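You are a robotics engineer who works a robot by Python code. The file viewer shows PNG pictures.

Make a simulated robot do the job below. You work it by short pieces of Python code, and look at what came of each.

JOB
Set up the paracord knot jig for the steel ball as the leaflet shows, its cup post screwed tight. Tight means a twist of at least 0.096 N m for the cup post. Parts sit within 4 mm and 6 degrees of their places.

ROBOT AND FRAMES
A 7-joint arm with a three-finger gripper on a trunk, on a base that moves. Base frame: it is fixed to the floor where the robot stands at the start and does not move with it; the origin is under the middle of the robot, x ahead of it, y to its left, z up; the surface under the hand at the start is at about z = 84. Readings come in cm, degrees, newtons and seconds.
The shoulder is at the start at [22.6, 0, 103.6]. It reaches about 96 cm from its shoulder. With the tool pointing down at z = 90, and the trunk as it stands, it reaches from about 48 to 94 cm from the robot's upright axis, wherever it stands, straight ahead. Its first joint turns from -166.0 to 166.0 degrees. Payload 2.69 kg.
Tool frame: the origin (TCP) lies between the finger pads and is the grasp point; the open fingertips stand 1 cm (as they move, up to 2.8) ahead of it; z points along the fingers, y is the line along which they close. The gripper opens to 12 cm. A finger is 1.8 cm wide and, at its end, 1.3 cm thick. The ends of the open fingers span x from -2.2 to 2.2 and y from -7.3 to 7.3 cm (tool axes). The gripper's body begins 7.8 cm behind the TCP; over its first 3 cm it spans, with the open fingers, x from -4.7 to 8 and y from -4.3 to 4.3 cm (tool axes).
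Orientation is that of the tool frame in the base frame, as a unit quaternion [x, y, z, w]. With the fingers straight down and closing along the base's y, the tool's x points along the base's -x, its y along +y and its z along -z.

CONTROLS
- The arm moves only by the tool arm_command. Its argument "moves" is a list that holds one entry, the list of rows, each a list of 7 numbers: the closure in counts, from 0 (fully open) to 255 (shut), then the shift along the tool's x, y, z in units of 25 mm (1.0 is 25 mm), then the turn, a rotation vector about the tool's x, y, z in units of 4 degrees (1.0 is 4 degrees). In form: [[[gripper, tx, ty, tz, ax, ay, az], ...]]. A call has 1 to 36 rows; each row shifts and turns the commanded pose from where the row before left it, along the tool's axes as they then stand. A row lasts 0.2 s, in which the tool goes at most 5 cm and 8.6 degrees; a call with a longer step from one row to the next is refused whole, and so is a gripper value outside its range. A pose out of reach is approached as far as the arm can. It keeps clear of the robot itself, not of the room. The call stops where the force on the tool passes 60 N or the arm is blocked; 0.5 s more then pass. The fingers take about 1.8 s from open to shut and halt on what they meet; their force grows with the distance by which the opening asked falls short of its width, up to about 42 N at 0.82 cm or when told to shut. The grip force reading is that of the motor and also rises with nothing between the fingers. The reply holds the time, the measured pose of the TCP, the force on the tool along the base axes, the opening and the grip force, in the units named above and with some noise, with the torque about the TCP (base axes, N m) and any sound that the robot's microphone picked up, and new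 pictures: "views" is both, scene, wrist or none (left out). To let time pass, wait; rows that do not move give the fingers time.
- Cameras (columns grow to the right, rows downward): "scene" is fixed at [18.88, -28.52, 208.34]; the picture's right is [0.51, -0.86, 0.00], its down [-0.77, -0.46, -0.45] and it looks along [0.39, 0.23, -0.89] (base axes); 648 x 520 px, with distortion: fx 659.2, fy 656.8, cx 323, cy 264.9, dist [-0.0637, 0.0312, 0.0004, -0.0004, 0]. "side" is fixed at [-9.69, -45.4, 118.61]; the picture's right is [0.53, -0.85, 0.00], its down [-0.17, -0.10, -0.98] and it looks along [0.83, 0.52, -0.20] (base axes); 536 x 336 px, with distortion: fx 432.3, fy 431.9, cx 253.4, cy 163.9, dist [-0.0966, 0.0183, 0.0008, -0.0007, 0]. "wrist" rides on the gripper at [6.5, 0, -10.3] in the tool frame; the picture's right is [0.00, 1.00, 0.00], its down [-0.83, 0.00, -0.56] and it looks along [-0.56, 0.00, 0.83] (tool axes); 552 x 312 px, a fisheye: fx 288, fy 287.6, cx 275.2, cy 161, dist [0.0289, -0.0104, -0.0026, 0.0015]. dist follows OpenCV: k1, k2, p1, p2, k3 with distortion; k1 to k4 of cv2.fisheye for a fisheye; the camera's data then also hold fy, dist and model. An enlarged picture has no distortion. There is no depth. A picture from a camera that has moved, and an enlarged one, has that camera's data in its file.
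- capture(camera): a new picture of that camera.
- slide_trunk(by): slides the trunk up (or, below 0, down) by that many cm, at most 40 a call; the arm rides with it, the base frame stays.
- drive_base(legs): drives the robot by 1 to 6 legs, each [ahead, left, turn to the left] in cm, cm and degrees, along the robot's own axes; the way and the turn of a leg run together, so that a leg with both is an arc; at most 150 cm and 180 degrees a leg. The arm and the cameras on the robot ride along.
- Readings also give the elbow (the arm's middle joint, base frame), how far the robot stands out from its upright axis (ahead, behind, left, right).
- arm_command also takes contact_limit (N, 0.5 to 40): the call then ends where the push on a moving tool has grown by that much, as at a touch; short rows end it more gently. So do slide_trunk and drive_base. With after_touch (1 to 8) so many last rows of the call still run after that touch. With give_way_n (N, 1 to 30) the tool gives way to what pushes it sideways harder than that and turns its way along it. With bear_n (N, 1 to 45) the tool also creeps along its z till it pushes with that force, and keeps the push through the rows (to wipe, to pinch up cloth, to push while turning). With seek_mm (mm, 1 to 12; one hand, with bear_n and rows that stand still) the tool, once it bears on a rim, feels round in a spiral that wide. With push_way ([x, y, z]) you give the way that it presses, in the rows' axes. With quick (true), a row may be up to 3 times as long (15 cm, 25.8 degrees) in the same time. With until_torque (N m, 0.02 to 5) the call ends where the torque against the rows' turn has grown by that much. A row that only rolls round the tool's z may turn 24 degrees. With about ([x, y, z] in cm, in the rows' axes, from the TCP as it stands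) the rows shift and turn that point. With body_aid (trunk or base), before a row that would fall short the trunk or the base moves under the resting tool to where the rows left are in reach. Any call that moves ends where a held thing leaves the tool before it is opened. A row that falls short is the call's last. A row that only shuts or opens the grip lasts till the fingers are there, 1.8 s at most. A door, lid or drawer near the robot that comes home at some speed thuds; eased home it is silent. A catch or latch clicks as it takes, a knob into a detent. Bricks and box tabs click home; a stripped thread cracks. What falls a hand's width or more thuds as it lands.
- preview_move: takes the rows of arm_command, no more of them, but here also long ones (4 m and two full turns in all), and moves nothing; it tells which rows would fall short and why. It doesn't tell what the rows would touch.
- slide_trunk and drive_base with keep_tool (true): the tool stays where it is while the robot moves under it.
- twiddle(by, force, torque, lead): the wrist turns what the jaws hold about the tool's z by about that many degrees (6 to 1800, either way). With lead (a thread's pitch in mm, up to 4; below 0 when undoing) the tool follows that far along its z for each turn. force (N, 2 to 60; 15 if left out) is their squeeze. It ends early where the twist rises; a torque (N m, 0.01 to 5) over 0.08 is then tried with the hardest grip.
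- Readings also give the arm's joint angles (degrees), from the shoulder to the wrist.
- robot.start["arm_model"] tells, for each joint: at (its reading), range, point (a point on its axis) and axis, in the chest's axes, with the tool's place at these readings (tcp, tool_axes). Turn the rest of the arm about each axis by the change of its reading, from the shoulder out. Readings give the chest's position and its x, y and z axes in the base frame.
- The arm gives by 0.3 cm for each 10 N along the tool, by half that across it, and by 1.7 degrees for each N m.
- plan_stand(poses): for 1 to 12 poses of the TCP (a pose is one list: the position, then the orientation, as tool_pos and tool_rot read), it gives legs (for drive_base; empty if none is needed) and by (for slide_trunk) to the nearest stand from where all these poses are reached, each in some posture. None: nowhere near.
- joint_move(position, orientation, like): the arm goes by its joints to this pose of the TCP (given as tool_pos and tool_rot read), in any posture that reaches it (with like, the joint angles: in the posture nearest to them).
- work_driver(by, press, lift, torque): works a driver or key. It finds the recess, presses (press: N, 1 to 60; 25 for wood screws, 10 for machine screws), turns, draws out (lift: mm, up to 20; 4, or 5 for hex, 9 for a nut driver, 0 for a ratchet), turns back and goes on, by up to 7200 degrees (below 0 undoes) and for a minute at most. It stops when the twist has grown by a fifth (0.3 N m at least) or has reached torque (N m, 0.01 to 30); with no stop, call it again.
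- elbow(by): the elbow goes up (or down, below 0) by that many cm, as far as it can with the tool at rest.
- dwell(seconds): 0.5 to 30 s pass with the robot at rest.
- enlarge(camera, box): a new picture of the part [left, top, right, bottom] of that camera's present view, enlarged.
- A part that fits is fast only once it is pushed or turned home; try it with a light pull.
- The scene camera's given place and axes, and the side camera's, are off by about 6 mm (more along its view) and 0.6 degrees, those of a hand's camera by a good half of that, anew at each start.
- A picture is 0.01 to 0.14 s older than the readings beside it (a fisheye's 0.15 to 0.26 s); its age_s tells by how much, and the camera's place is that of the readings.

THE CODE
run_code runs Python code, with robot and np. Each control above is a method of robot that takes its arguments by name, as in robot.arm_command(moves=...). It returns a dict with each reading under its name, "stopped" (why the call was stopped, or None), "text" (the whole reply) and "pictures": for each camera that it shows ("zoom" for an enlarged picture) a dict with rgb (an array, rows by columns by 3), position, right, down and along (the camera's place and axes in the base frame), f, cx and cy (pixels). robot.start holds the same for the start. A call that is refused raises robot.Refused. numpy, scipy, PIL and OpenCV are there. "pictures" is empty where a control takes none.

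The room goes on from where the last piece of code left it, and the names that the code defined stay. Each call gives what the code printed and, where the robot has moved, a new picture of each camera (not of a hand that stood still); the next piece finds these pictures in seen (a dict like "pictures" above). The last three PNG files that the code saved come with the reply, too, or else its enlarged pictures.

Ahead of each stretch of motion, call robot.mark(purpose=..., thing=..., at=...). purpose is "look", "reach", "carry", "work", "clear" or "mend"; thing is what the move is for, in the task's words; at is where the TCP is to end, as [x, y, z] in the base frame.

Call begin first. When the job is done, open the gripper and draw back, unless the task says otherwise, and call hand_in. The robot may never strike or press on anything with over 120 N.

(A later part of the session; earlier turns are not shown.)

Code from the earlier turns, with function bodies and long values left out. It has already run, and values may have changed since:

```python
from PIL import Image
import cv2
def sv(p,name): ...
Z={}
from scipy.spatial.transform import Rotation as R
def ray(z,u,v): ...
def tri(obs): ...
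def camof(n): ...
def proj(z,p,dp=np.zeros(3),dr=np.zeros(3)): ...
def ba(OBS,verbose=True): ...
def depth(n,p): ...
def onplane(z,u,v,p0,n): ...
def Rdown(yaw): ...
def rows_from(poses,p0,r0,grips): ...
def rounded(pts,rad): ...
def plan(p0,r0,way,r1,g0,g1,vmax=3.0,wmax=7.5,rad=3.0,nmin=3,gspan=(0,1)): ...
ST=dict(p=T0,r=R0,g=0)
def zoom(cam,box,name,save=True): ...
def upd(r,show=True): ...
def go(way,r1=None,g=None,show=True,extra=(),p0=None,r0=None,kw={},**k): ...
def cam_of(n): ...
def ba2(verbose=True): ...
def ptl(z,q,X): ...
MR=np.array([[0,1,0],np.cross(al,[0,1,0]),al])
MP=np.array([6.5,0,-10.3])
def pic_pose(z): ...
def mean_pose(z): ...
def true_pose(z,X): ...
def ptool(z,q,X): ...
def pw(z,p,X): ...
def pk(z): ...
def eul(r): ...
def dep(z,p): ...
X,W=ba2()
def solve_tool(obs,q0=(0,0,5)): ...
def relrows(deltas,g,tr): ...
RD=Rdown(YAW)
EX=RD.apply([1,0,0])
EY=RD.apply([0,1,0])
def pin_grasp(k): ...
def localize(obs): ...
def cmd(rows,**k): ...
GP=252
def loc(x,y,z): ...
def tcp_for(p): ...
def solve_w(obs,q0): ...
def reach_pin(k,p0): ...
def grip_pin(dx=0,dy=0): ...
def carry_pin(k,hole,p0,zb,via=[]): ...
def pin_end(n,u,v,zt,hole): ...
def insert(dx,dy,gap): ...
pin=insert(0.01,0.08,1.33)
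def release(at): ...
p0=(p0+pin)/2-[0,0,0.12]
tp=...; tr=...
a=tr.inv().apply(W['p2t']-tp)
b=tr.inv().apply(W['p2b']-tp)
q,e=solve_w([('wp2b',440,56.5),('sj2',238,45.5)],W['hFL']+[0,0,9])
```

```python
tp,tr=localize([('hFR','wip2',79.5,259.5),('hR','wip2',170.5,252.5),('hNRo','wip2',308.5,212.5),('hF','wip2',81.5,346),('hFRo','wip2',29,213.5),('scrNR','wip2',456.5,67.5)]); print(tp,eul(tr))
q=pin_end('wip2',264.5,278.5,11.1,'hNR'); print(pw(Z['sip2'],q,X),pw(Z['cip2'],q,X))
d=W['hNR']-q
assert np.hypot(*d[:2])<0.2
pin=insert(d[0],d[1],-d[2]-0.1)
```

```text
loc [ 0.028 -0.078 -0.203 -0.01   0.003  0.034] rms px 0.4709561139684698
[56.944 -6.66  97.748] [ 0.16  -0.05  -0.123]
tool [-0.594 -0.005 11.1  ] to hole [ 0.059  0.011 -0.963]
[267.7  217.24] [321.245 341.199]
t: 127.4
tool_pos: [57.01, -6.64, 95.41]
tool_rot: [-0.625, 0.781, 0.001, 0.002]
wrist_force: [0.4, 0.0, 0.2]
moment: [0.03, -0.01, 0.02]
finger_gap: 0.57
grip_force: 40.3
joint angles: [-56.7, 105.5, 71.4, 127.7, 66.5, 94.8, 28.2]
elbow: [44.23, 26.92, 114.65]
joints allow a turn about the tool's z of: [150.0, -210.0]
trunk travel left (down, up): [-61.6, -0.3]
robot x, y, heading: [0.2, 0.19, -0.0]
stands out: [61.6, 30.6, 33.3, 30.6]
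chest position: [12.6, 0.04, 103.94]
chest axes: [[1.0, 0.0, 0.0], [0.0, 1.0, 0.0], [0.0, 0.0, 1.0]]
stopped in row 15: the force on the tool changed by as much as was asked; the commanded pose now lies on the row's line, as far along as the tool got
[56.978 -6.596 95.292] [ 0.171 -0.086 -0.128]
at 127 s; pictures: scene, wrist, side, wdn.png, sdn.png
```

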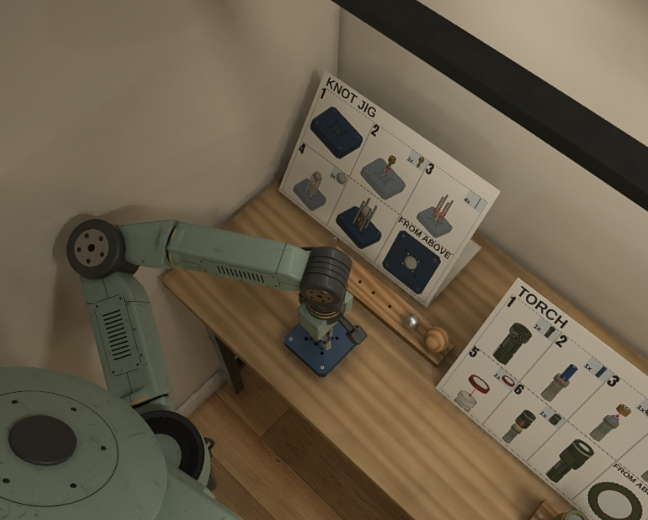

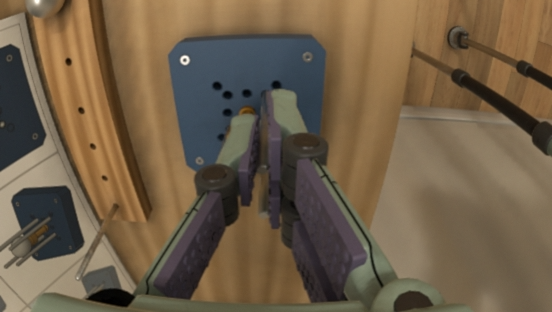

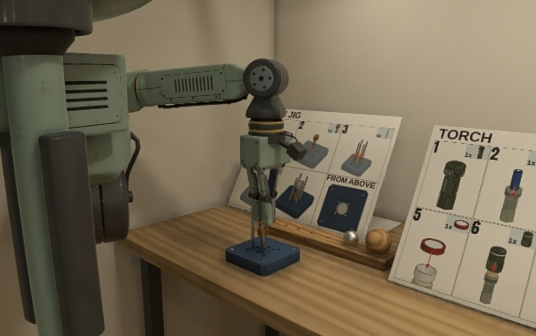

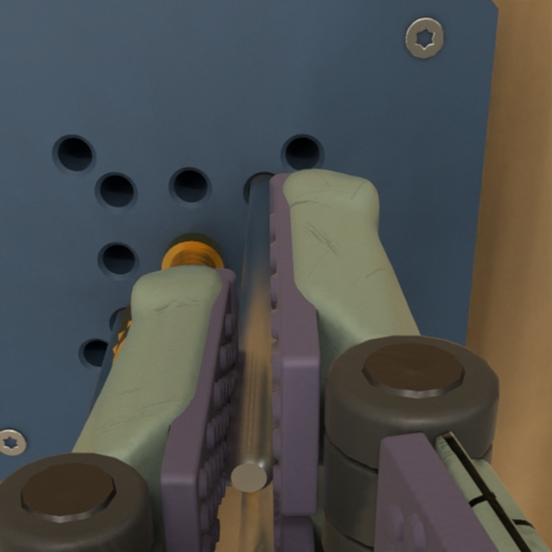

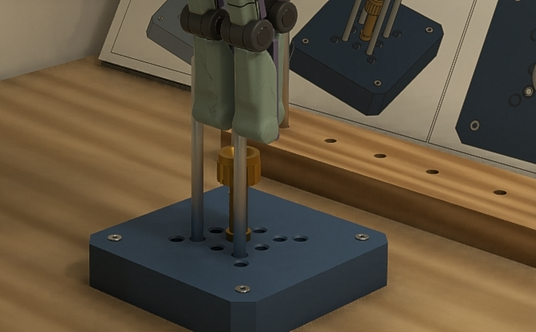

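```python
p0,_=release(pin); print(p0)
p0=(p0+pin)/2-[0,0.04,0.12]
assert ST['last']['finger_gap']>1.0
reach_pin('p1',p0)
zoom('wrist',[385,0,552,120],'wp1b')
zoom('side',[205,190,335,272],'sj3')
```

```text
released [56.97, -6.69, 95.41] 1.41 [0.0, 0.9, -0.1] None
[57.03  -6.703 95.409]
t: 131.8
tool_pos: [75.12, 1.15, 95.28]
tool_rot: [-0.625, 0.781, 0.002, 0.002]
wrist_force: [0.0, -0.5, 0.0]
moment: [0.03, -0.05, -0.05]
finger_gap: 1.79
grip_force: 0.0
joint angles: [-49.2, 102.3, 79.7, 93.3, 77.2, 99.6, 56.5]
elbow: [48.48, 24.32, 111.96]
joints allow a turn about the tool's z of: [110.0, -230.0]
trunk travel left (down, up): [-61.6, -0.3]
robot x, y, heading: [0.2, 0.19, -0.0]
stands out: [80.2, 30.6, 31.1, 30.6]
chest position: [12.6, 0.04, 103.95]
chest axes: [[1.0, 0.0, 0.0], [0.0, 1.0, 0.0], [0.0, 0.0, 1.0]]
[75.124  1.233 95.177] [ 0.355 -0.035 -0.16 ] pred [269.921 449.165] [294.32  112.778] want [267.064 465.467] [287.836 128.896]
at 132 s; pictures: scene, wrist, side, wp1a.png, wp1b.png, sj3.png
```

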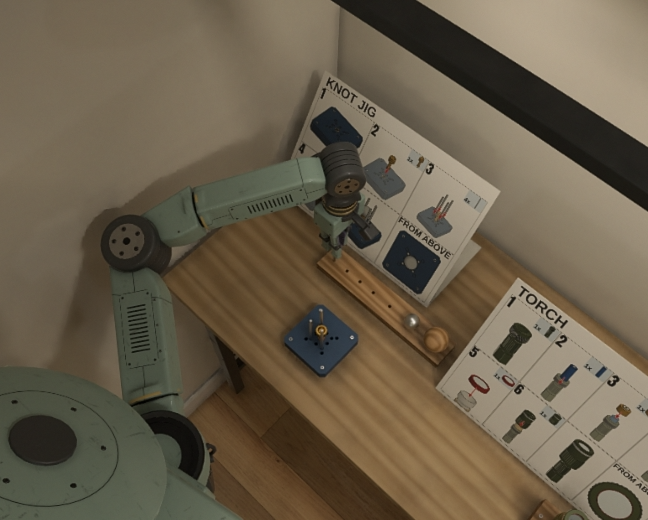

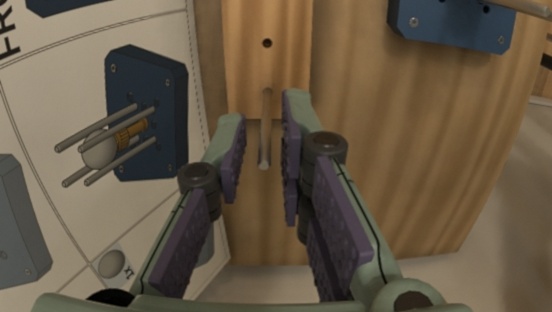

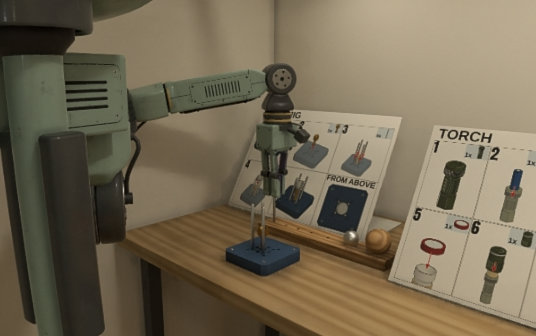

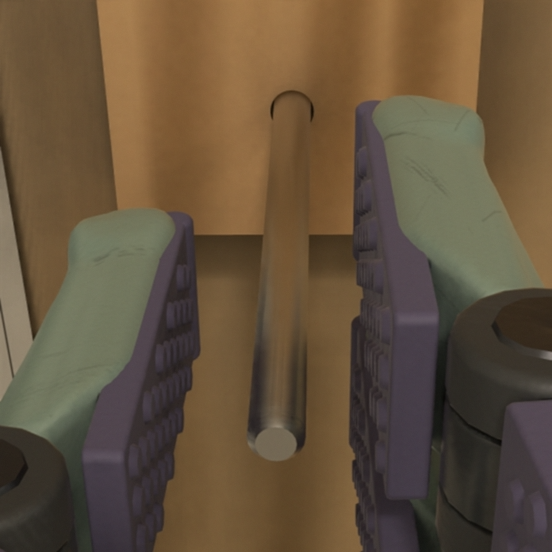

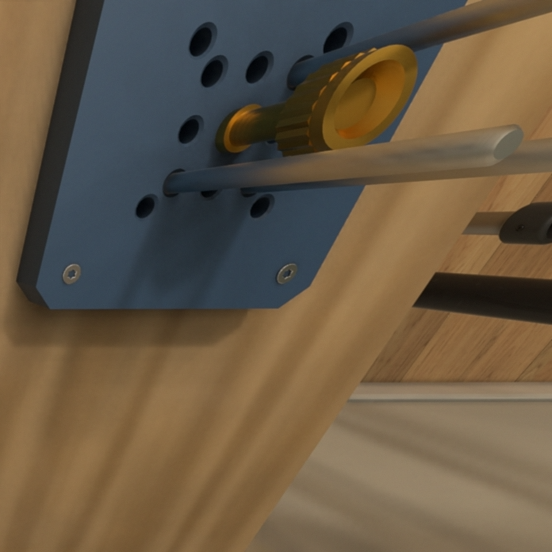

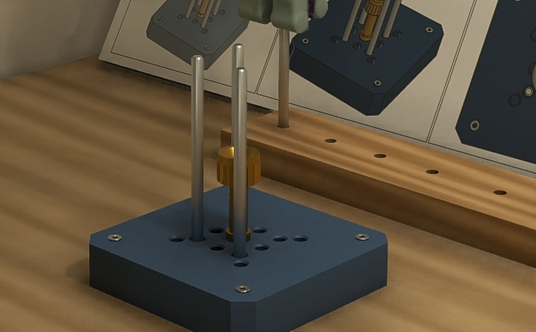

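```python
tp,tr=localize([('p1t','wp1a',276,444.5),('p1b','wp1a',292.5,111),('scrFL','wp1b',71.5,274),('scrNL','wp1b',287,274),('hFLo','wp1b',147,206.5),('hFRo','wp1b',203.5,40)]); print(tp,eul(tr))
a=tr.inv().apply(W['p1t']-tp); b=tr.inv().apply(W['p1b']-tp); print(a,b)
m=a+(b-a)*0.15; dx,dy=m[0]+0.64,m[1]; print(dx,dy); assert abs(dx)<.3 and abs(dy)<.3
ZB=a[2]+10.97
if grip_pin(dx,dy):
    carry_pin('p1','hFR',tp+dx*EX+dy*EY-[0,0.08,0],ZB,via=[tcp_for(loc(2.6,-1.2,99.4))])
```

```text
loc [ 0.06   0.051 -0.02   0.009  0.158  0.06 ] rms px 1.2035731233048677
[75.184  1.284 95.157] [ 0.364  0.123 -0.1  ]
[-0.504  0.071  0.249] [-0.369  0.126  9.616]
0.15615964517604836 0.07932302939783992
grip 0.6 40.6 [0.2, -0.8, -0.3] None
t: 136.4
tool_pos: [59.61, -7.11, 97.89]
tool_rot: [-0.625, 0.781, 0.002, 0.001]
wrist_force: [-0.2, 0.3, -0.9]
moment: [0.02, 0.02, -0.02]
finger_gap: 0.6
grip_force: 40.9
joint angles: [-53.4, 106.9, 70.3, 120.7, 65.3, 97.6, 30.8]
elbow: [45.48, 25.2, 115.72]
joints allow a turn about the tool's z of: [140.0, -210.0]
trunk travel left (down, up): [-61.6, -0.3]
robot x, y, heading: [0.2, 0.19, -0.0]
stands out: [64.4, 30.6, 31.7, 30.6]
chest position: [12.6, 0.04, 103.95]
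chest axes: [[1.0, 0.0, 0.0], [0.0, 1.0, 0.0], [0.0, 0.0, 1.0]]
[59.633 -7.159 97.877] [ 0.162  0.106 -0.129] [253.778 251.128]
[326.474 220.414]
[381.093 290.375]
at 136 s; pictures: scene, wrist, side, wip1.png, sip1.png, cip1.png
```

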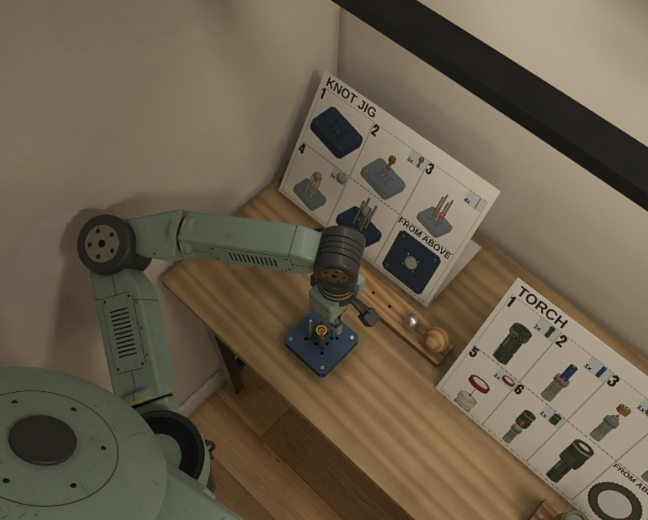

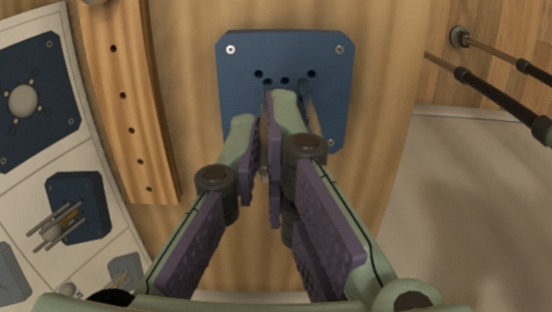

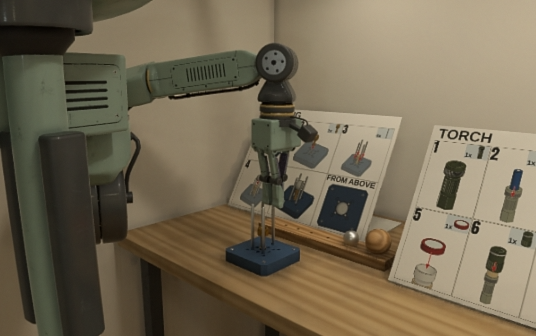

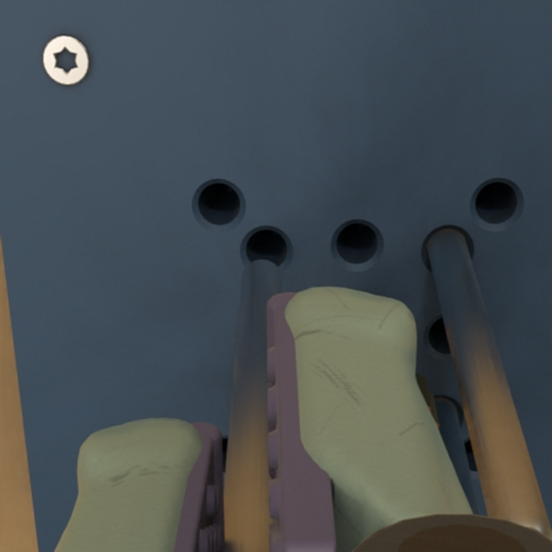

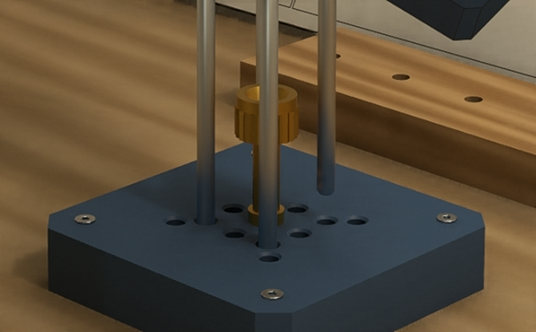

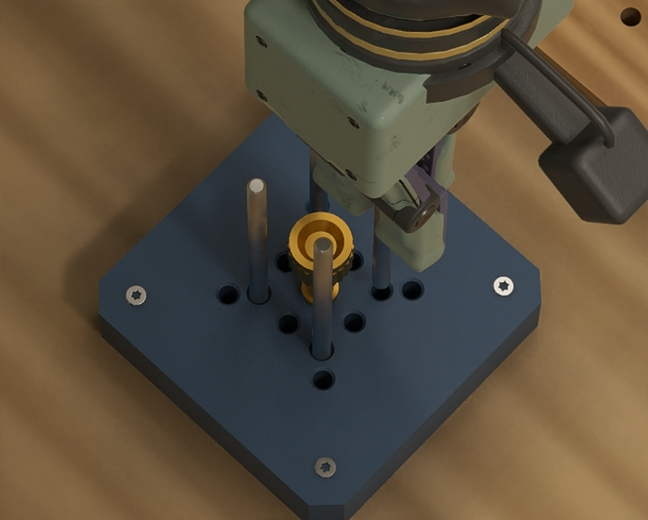

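```python
tp,tr=localize([('hR','wip1',357,245),('hNRo','wip1',497,204.5),('hFRo','wip1',218.5,205.5),('scrFR','wip1',66,60),('hFR','wip1',266,251.5)]); print(tp,eul(tr))
q=pin_end('wip1',262,281,11.1,'hFR'); print(pw(Z['sip1'],q,X),pw(Z['cip1'],q,X))
d=W['hFR']-q
assert np.hypot(*d[:2])<0.2
pin=insert(d[0],d[1],-d[2]-0.1)
```

```text
loc [ 0.18  -0.034 -0.019 -0.005 -0.025 -0.012] rms px 0.18581958851500155
[59.813 -7.193 97.858] [ 0.156  0.081 -0.141]
tool [-0.633 -0.043 11.1  ] to hole [-0.06  -0.089 -1.072]
[325.34  188.839] [380.31  275.835]
t: 138.2
tool_pos: [59.6, -7.37, 97.06]
tool_rot: [-0.624, 0.781, 0.003, 0.0]
wrist_force: [-0.3, 0.1, 0.7]
moment: [0.01, 0.03, 0.0]
finger_gap: 0.6
grip_force: 39.9
joint angles: [-53.4, 106.3, 71.2, 121.6, 66.1, 96.8, 30.4]
elbow: [45.6, 25.71, 115.07]
joints allow a turn about the tool's z of: [140.0, -210.0]
trunk travel left (down, up): [-61.6, -0.3]
robot x, y, heading: [0.2, 0.19, -0.0]
stands out: [64.2, 30.6, 31.8, 30.6]
chest position: [12.6, 0.04, 103.94]
chest axes: [[1.0, 0.0, 0.0], [0.0, 1.0, 0.0], [0.0, 0.0, 1.0]]
stopped in row 6: the force on the tool changed by as much as was asked; the commanded pose now lies on the row's line, as far along as the tool got
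[59.618 -7.386 97.065] [ 0.161  0.223 -0.187]
at 138 s; pictures: scene, wrist, side, wdn.png, sdn.png
```

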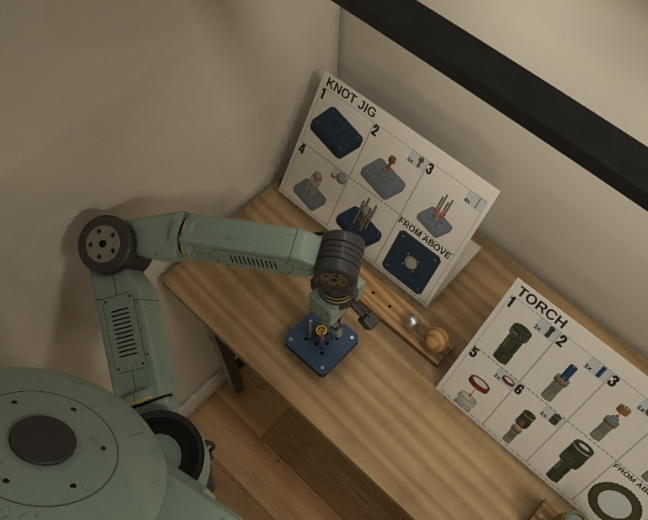

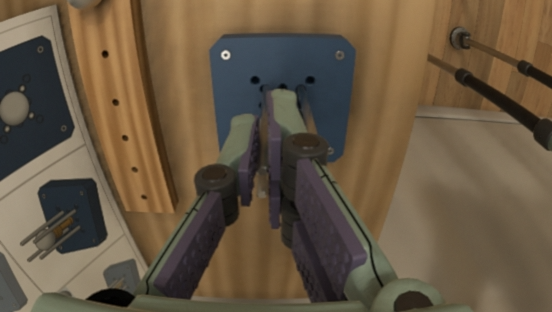

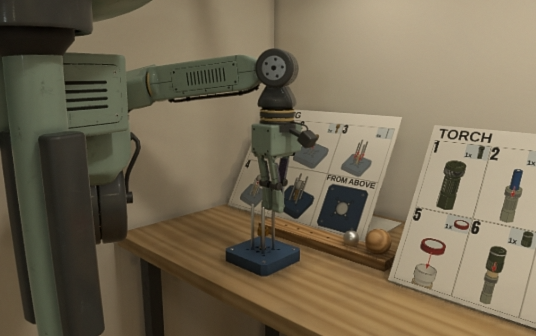

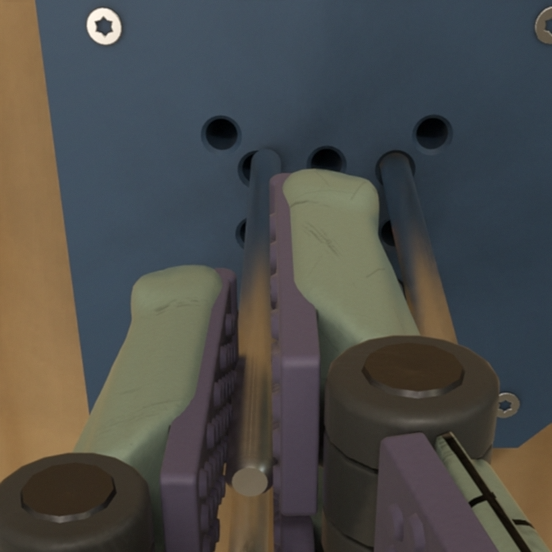

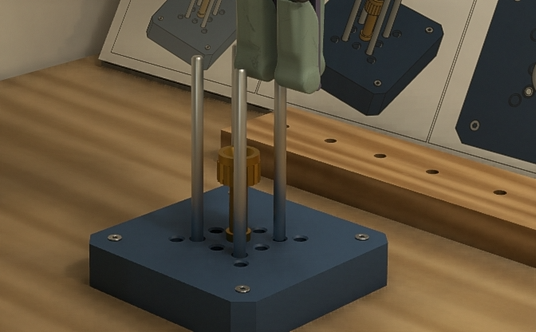

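```python
zoom('wrist',[235,60,325,120],'wr1'); zoom('wrist',[240,70,290,115],'wr2'); zoom('scene',[290,315,360,370],'cr1'); print(pw(Z['cr1'],W['hFR'],X))
```

```text
[384.017 218.748]
at 138 s; pictures: wr1.png, wr2.png, cr1.png
```

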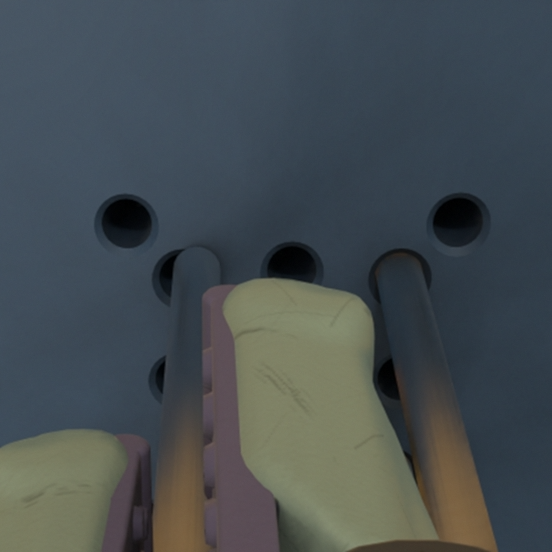

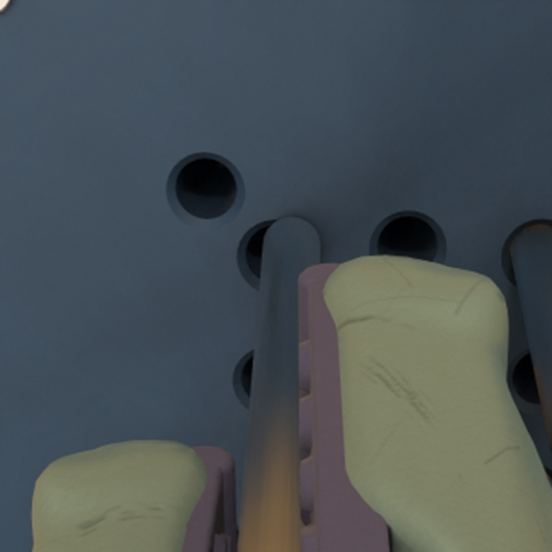

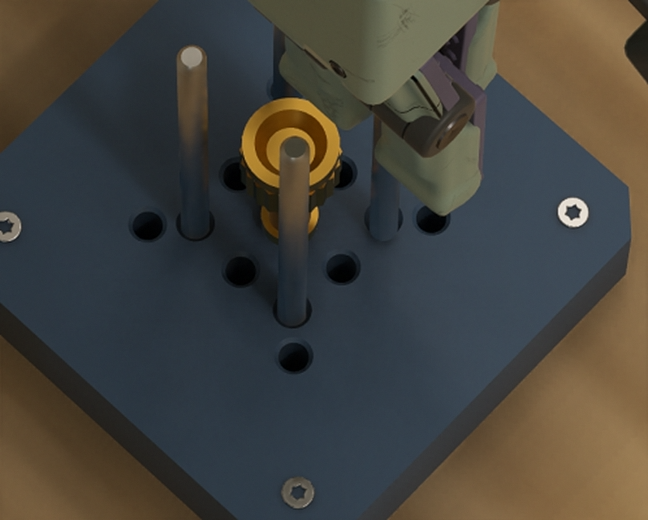

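```python
robot.mark(purpose='mend',thing='pin',at=[59.8,-7.3,95.3])
d=[[-.04,-.05,-.12],[-.09,-.11,0],[0,0,.1],[0,0,.15],[0,0,.15],[0,0,.2]]+[[0,0,.35]]*3+[[0,0,.15]]*7
r=cmd([[GP,a/2.5,b/2.5,c/2.5,0,0,0] for a,b,c in d],contact_limit=8)
z=zoom('wrist',[205,50,335,190],'wdn'); pin=mean_pose(z)[0]; print(pin,eul(mean_pose(z)[1]))
zoom('side',[205,190,335,272],'sdn')
```

```text
t: 142.0
tool_pos: [59.8, -7.27, 95.4]
tool_rot: [-0.624, 0.781, 0.003, 0.0]
wrist_force: [-0.8, 0.1, 0.1]
moment: [0.03, 0.0, 0.0]
finger_gap: 0.6
grip_force: 40.6
joint angles: [-53.4, 105.2, 73.4, 122.5, 68.2, 95.5, 30.3]
elbow: [46.04, 26.07, 114.39]
joints allow a turn about the tool's z of: [140.0, -210.0]
trunk travel left (down, up): [-61.6, -0.3]
robot x, y, heading: [0.2, 0.19, -0.0]
stands out: [64.5, 30.6, 32.0, 30.6]
chest position: [12.59, 0.04, 103.93]
chest axes: [[1.0, 0.0, 0.0001], [0.0, 1.0, 0.0], [-0.0001, 0.0, 1.0]]
stopped in row 16: the force on the tool changed by as much as was asked; the commanded pose now lies on the row's line, as far along as the tool got
[59.852 -7.315 95.286] [ 0.198  0.143 -0.181]
at 142 s; pictures: scene, wrist, side, wdn.png, sdn.png
```

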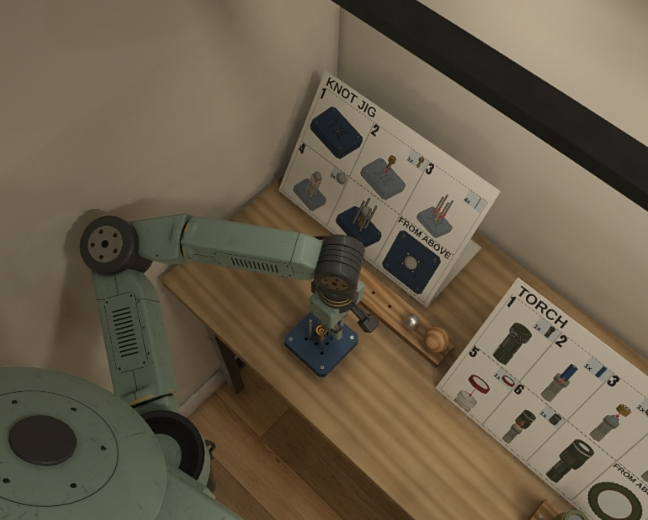

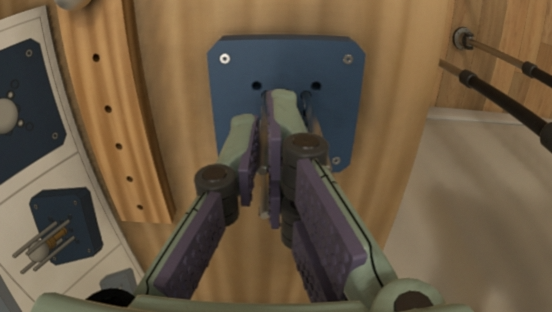

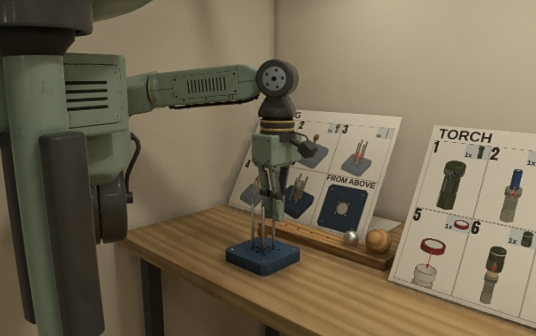

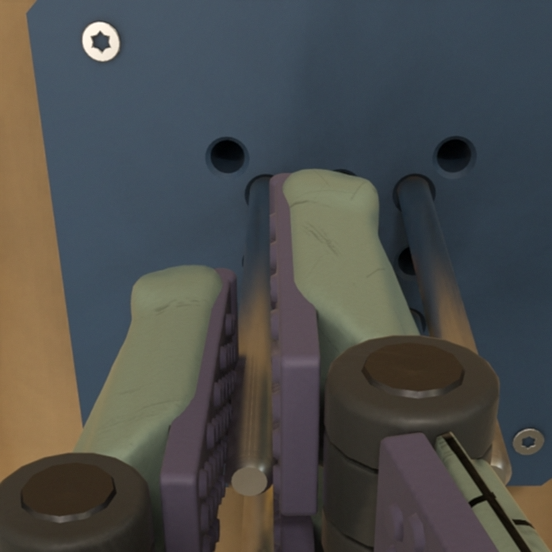

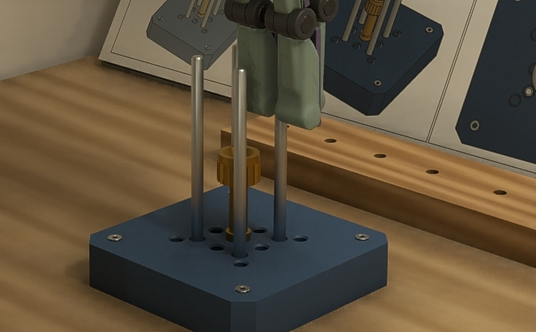

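```python
zoom('scene',[400,255,560,400],'ctl'); zoom('side',[330,110,500,300],'stl'); zoom('side',[240,90,330,150],'scam')
for q in [(6.5,0,-10.3),(9,0,-12),(11,0,-12)]: print(q,ptl(Z['scam'],np.array(q,float),X))
```

```text
(6.5, 0, -10.3) [377.941 350.617]
(9, 0, -12) [443.643 306.317]
(11, 0, -12) [497.2   313.518]
at 142 s; pictures: ctl.png, stl.png, scam.png
```

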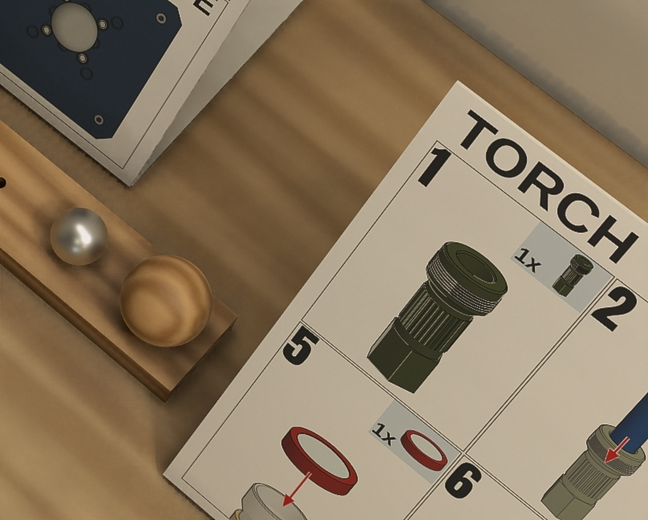

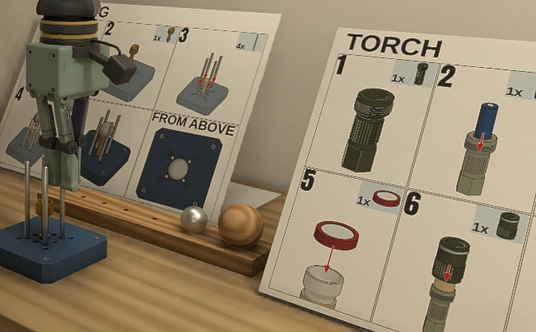

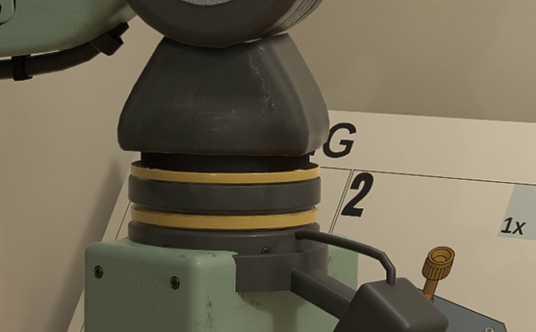

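```python
print(solve_w([('ctl',457,81),('stl',338,28)],[75,-30,105]),solve_w([('ctl',163,474),('stl',259,291)],[63,-30,84]))
BX=0.70
YB=X['base'][3]+135-90+np.degrees(np.arcsin(BX/2.005)); RB=Rdown(YB); BEX=RB.apply([1,0,0]); BEY=RB.apply([0,1,0]); print(YB)
for h in ['hFL','hNL','hNR','hFR']: print(h,RB.inv().apply(W[h]-(W['ctr']-BX*BEX)))
gb=W['ball']-BX*BEX+[0,0,2.76-0.55]; print(gb,'camera far end',gb+10*BEX)
print(robot.preview_move(moves=[plan(pin,RD,[[pin[0],pin[1],100],[gb[0],gb[1],100],gb],RB,252,252)])['text'])
```

```text
(array([ 76.931, -31.967, 109.997]), array([-0.219, -0.062,  0.516, -0.034])) (array([ 62.007, -28.773,  84.   ]), array([ 0.101,  0.02 , -0.19 ,  0.008]))
53.13568119726223
hFL [-1.179 -0.7    0.   ]
hNL [-0.     1.879  0.   ]
hNR [2.579 0.7   0.   ]
hFR [ 1.4   -1.879  0.   ]
[ 71.197 -18.07   89.065] camera far end [ 65.198 -26.07   89.065]
every row is in reach
at 142 s; pictures: scene, wrist, side
```

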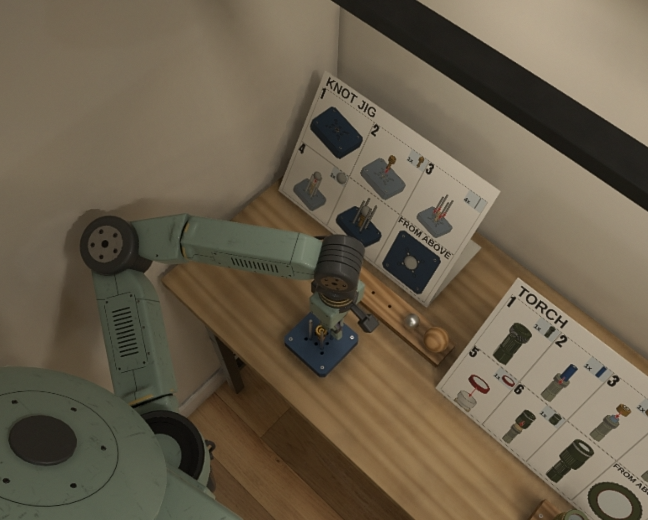

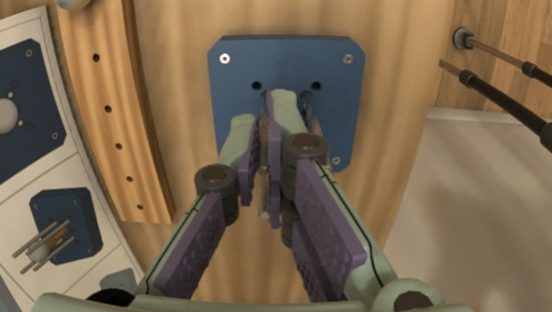

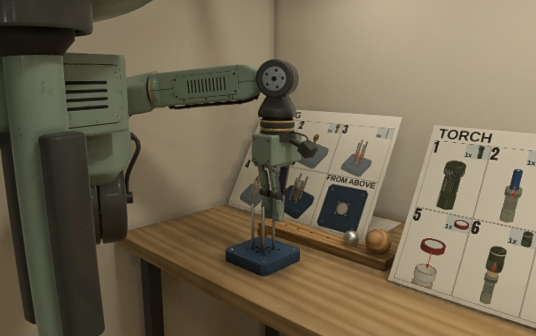

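```python
p0,_=release(pin); print(p0)
p0=(p0+pin)/2-[0,0.0,0.05]
assert ST['last']['finger_gap']>1.0
robot.mark(purpose='reach',thing='steel ball',at=[float(a) for a in gb])
r=go([[p0[0],p0[1],100.6],[gb[0],gb[1],96.0],gb],RB,g=150,p0=p0,r0=R.from_rotvec(np.radians([.1,.05,-.12]))*RD,rad=2.6,vmax=2.6,gspan=(0.3,0.65))
def eulb(r): return np.degrees((r*RB.inv()).as_rotvec())
z=zoom('wrist',[185,50,345,210],'wb1'); print(mean_pose(z)[0],eulb(mean_pose(z)[1]),'pred',pw(z,W['ball'],X),'want',ptool(z,np.array([BX,0,2.2]),X))
zoom('side',[310,205,400,261],'sb1')
zoom('side',[205,190,335,272],'sj4')
```

```text
released [59.71, -7.27, 95.55] 1.39 [0.0, -0.7, 0.4] None
[59.808 -7.199 95.443]
t: 146.4
tool_pos: [71.1, -18.07, 89.13]
tool_rot: [-0.447, 0.895, 0.0, 0.0]
wrist_force: [-0.7, 0.1, -0.3]
moment: [-0.02, -0.03, 0.01]
finger_gap: 4.91
grip_force: 0.0
joint angles: [-29.3, 99.8, 85.7, 98.1, 79.7, 92.9, 57.7]
elbow: [55.2, 14.21, 110.22]
joints allow a turn about the tool's z of: [110.0, -230.0]
trunk travel left (down, up): [-61.6, -0.3]
robot x, y, heading: [0.2, 0.19, -0.0]
stands out: [76.0, 30.6, 30.6, 30.6]
chest position: [12.6, 0.04, 103.95]
chest axes: [[1.0, 0.0, 0.0], [0.0, 1.0, 0.0], [0.0, 0.0, 1.0]]
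[ 71.125 -18.047  89.091] [-0.024 -0.044  0.003] pred [269.614 264.74 ] want [274.137 264.3  ]
at 146 s; pictures: scene, wrist, side, wb1.png, sb1.png, sj4.png
```

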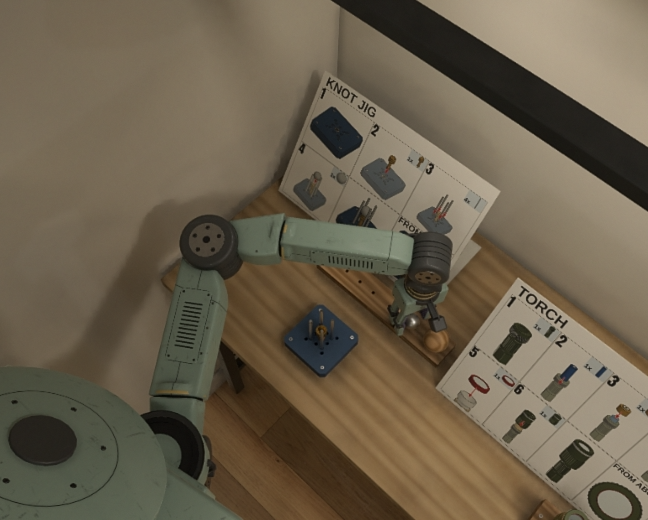

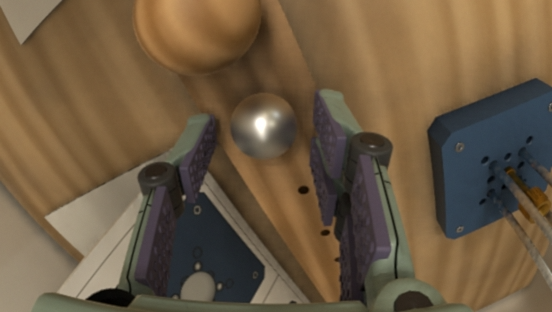

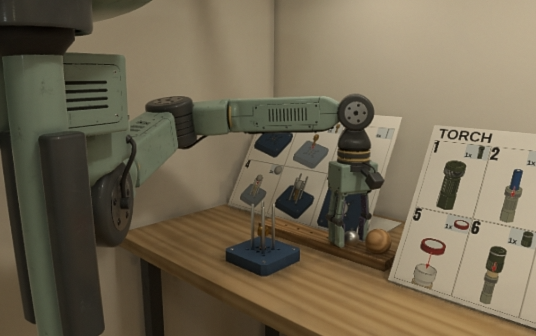

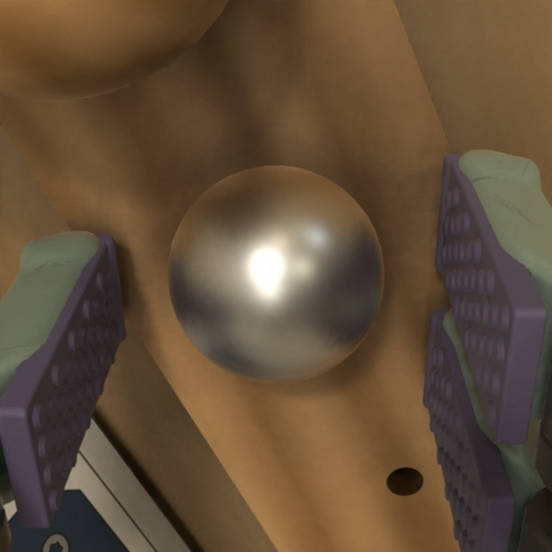

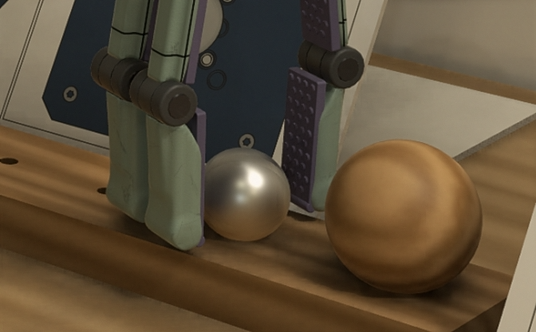

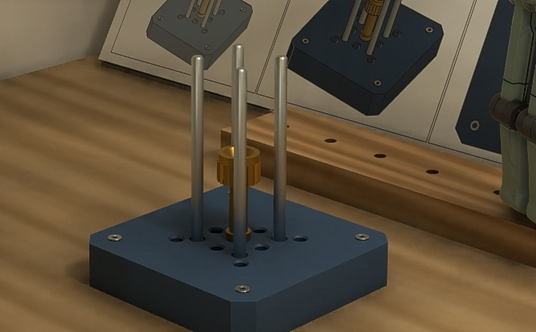

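```python
def ball_tool(n,pts,rad=1.6):
    z=Z[n]; Rm=R.from_rotvec(np.radians(X['wrist'][3:]))
    D=np.array([MR.T@Rm.inv().apply([(u-z['cx'])/z['f'],(v-z['cy'])/z['f'],1]) for u,v in pts]); D/=np.linalg.norm(D,axis=1)[:,None]
    c=np.linalg.lstsq(D,np.ones(len(D)),rcond=None)[0]; ca=1/np.linalg.norm(c); o=MP+MR.T@X['wrist'][:3]
    return o+c*ca*rad/np.sqrt(1-ca*ca)
pts=[(168,274),(384,274),(276,166),(276,382)]
print(ball_tool('wb1',pts),ball_tool('wb1',pts,1.5875))
for q in [(2.2,2.46,2.68),(.9,-2.46,2.68),(-.9,-2.46,2.68)]: print(q,ptl(Z['sb1'],np.array(q),X))
print(pw(Z['sb1'],W['ball'],X), pw(Z['wb1'],np.array([71.95,-13.147,85.5]),X))
zoom('wrist',[420,70,552,240],'wb1b')
for k in ['scrFR','scrFL','hFRo','hNRo','hR']: print(k,pw(Z['wb1b'],W[k],X))
```

```text
[0.567 0.036 2.095] [0.616 0.04  1.998]
(2.2, 2.46, 2.68) [204.281 231.841]
(0.9, -2.46, 2.68) [304.227 199.734]
(-0.9, -2.46, 2.68) [274.47  182.544]
[242.982 194.422] [400.022 472.128]
scrFR [110.51  257.752]
scrFL [121.779 459.89 ]
hFRo [195.938 289.661]
hNRo [381.009 231.906]
hR [283.234 279.95 ]
at 146 s; pictures: wb1b.png
```

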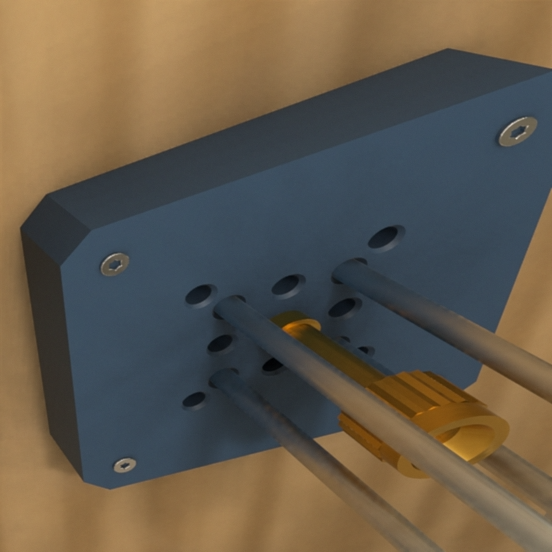

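```python
tp,tr=localize([('scrFR','wb1b',115,264.5),('scrFL','wb1b',124,465),('scrNR','wb1b',518,131.5),('hFRo','wb1b',201,296),('hNRo','wb1b',387,238),('hR','wb1b',289,286),('hFLo','wb1b',194.5,401.5),('ball','wb1',276.5,275)]); print(tp,eulb(tr),tr.inv().apply(W['ball']-tp))
def overlay(n,pts,out,k=2):
    im=cv2.resize(Z[n]['rgb'],None,fx=k,fy=k,interpolation=cv2.INTER_CUBIC); im=np.clip(im.astype(float)*1.5,0,255).astype(np.uint8)
    for p in pts: cv2.drawMarker(im,(int(round((p[0]+.5)*k)),int(round((p[1]+.5)*k))),(255,0,0),cv2.MARKER_CROSS,9,1)
    Image.fromarray(im).save(out)
Q=[(x,2.48,2.68) for x in (2.2,.4,-.4,-2.2)]+[(x,-2.48,2.68) for x in (.9,-.9)]
overlay('sb1',[ptl(Z['sb1'],np.array(q),X) for q in Q],'o1.png'); overlay('wb1',[ptl(Z['wb1'],np.array(q),X) for q in Q],'o2.png')
zoom('scene',[365,275,473,361],'cb1'); overlay('cb1',[ptl(Z['cb1'],np.array(q),X) for q in Q]+[pw(Z['cb1'],W['ball'],X)],'o3.png')
```

```text
loc [ 0.014 -0.146 -0.119  0.018 -0.028  0.061] rms px 0.617749386701262
[ 71.139 -18.192  88.972] [-0.006 -0.072  0.064] [0.568 0.03  2.116]
at 146 s; pictures: o2.png, cb1.png, o3.png
```

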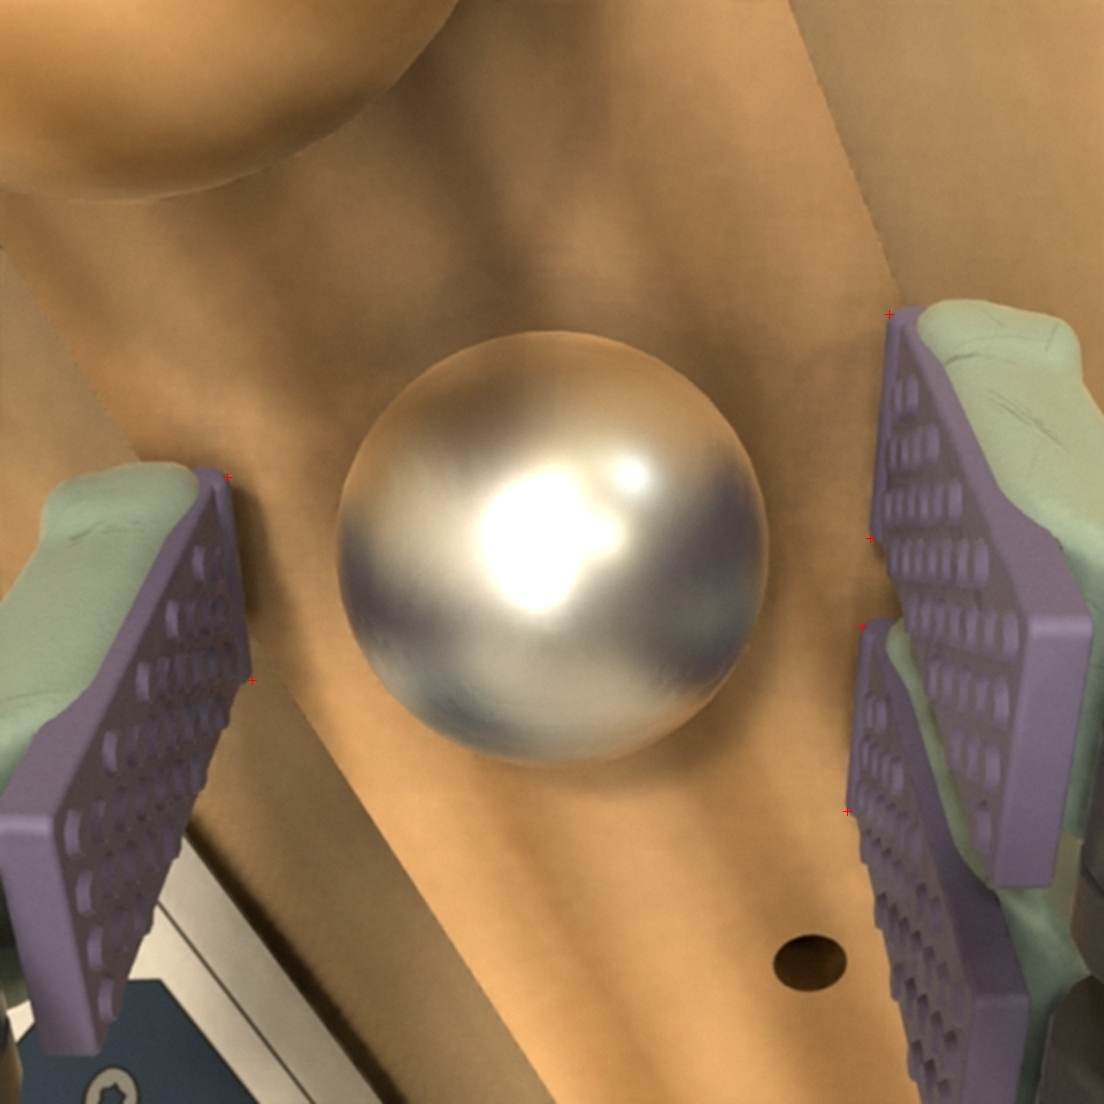

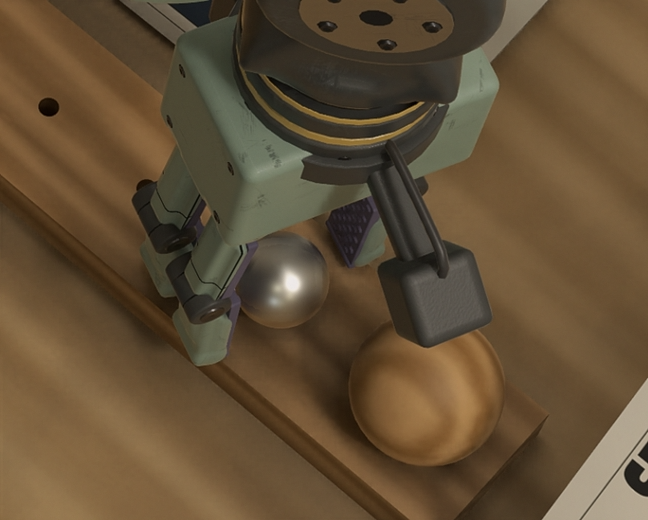

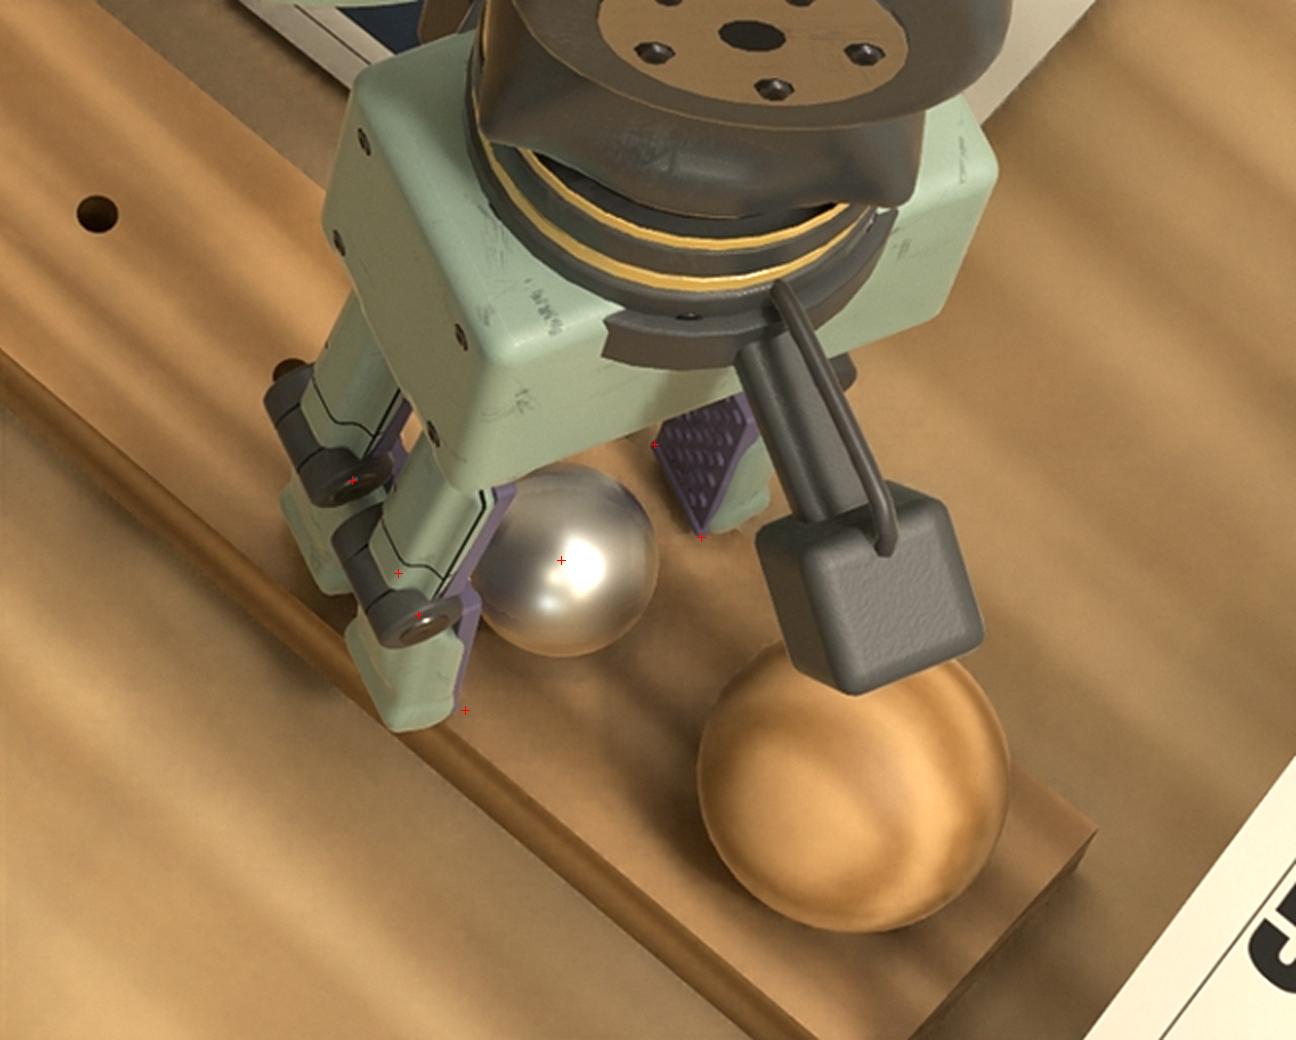

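View /workdir/runs/start0/o1.png

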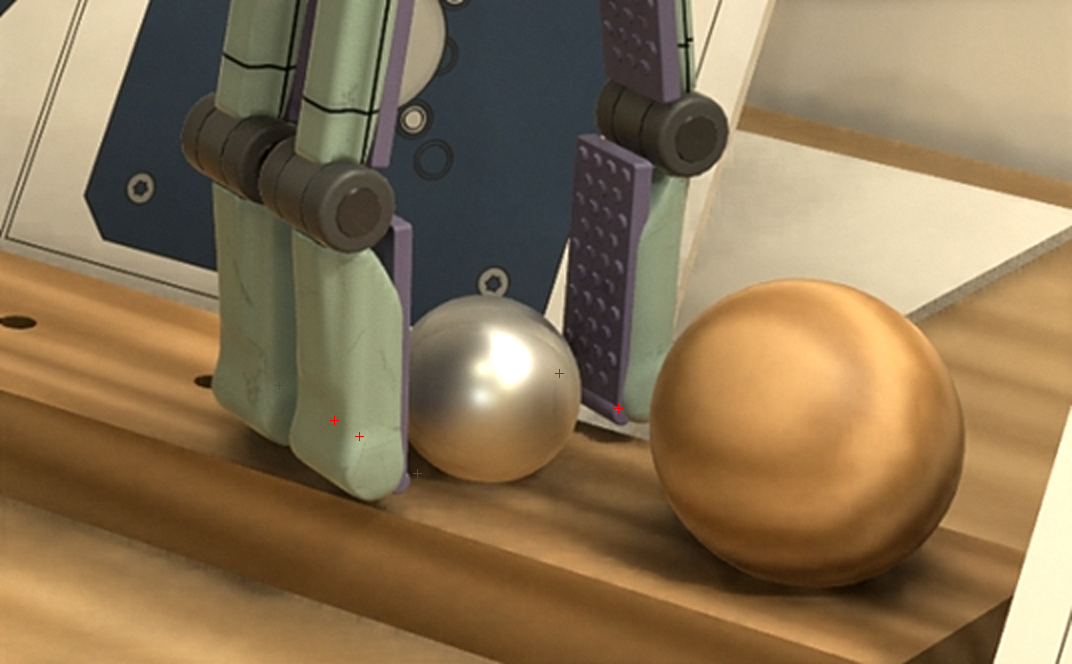

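```python
for nm,o in [('S top +.9',[('wb1',25,410.5),('sb1',318,83.5)]),('S top -.9',[('wb1',48.5,526),('sb1',289,68)]),('D top 2.2',[('wb1',515.5,310.5),('sb1',205,112.5),('cb1',240,297)]),
 ('S tip .9',[('wb1',113.5,238),('sb1',309,210),('cb1',350,267.5)]),('D tip 2.2',[('wb1',445,156),('sb1',204.5,243.5)]),('ball',[('wb1',276.3,275),('sb1',243,194.5),('cb1',280.5,280)])]:
    print(nm,*solve_tool(o))
```

```text
S top +.9 [ 0.715 -2.742 -1.629] [0.008 0.006 0.03  0.007]
S top -.9 [-1.029 -2.737 -1.665] [-0.112 -0.108 -0.395 -0.159]
D top 2.2 [ 2.059  2.72  -1.704] [-0.984  1.838 -0.064 -0.417 -0.714  6.539]
S tip .9 [ 0.784 -2.544  2.959] [-0.793 -0.478 -1.114 -0.357 -0.938  0.02 ]
D tip 2.2 [2.101 2.54  2.977] [-0.012 -0.012 -0.034 -0.015]
ball [0.576 0.032 2.106] [-0.083 -0.418  0.075 -0.266 -0.554 -0.635]
at 146 s; pictures: none, as the robot has not moved
```

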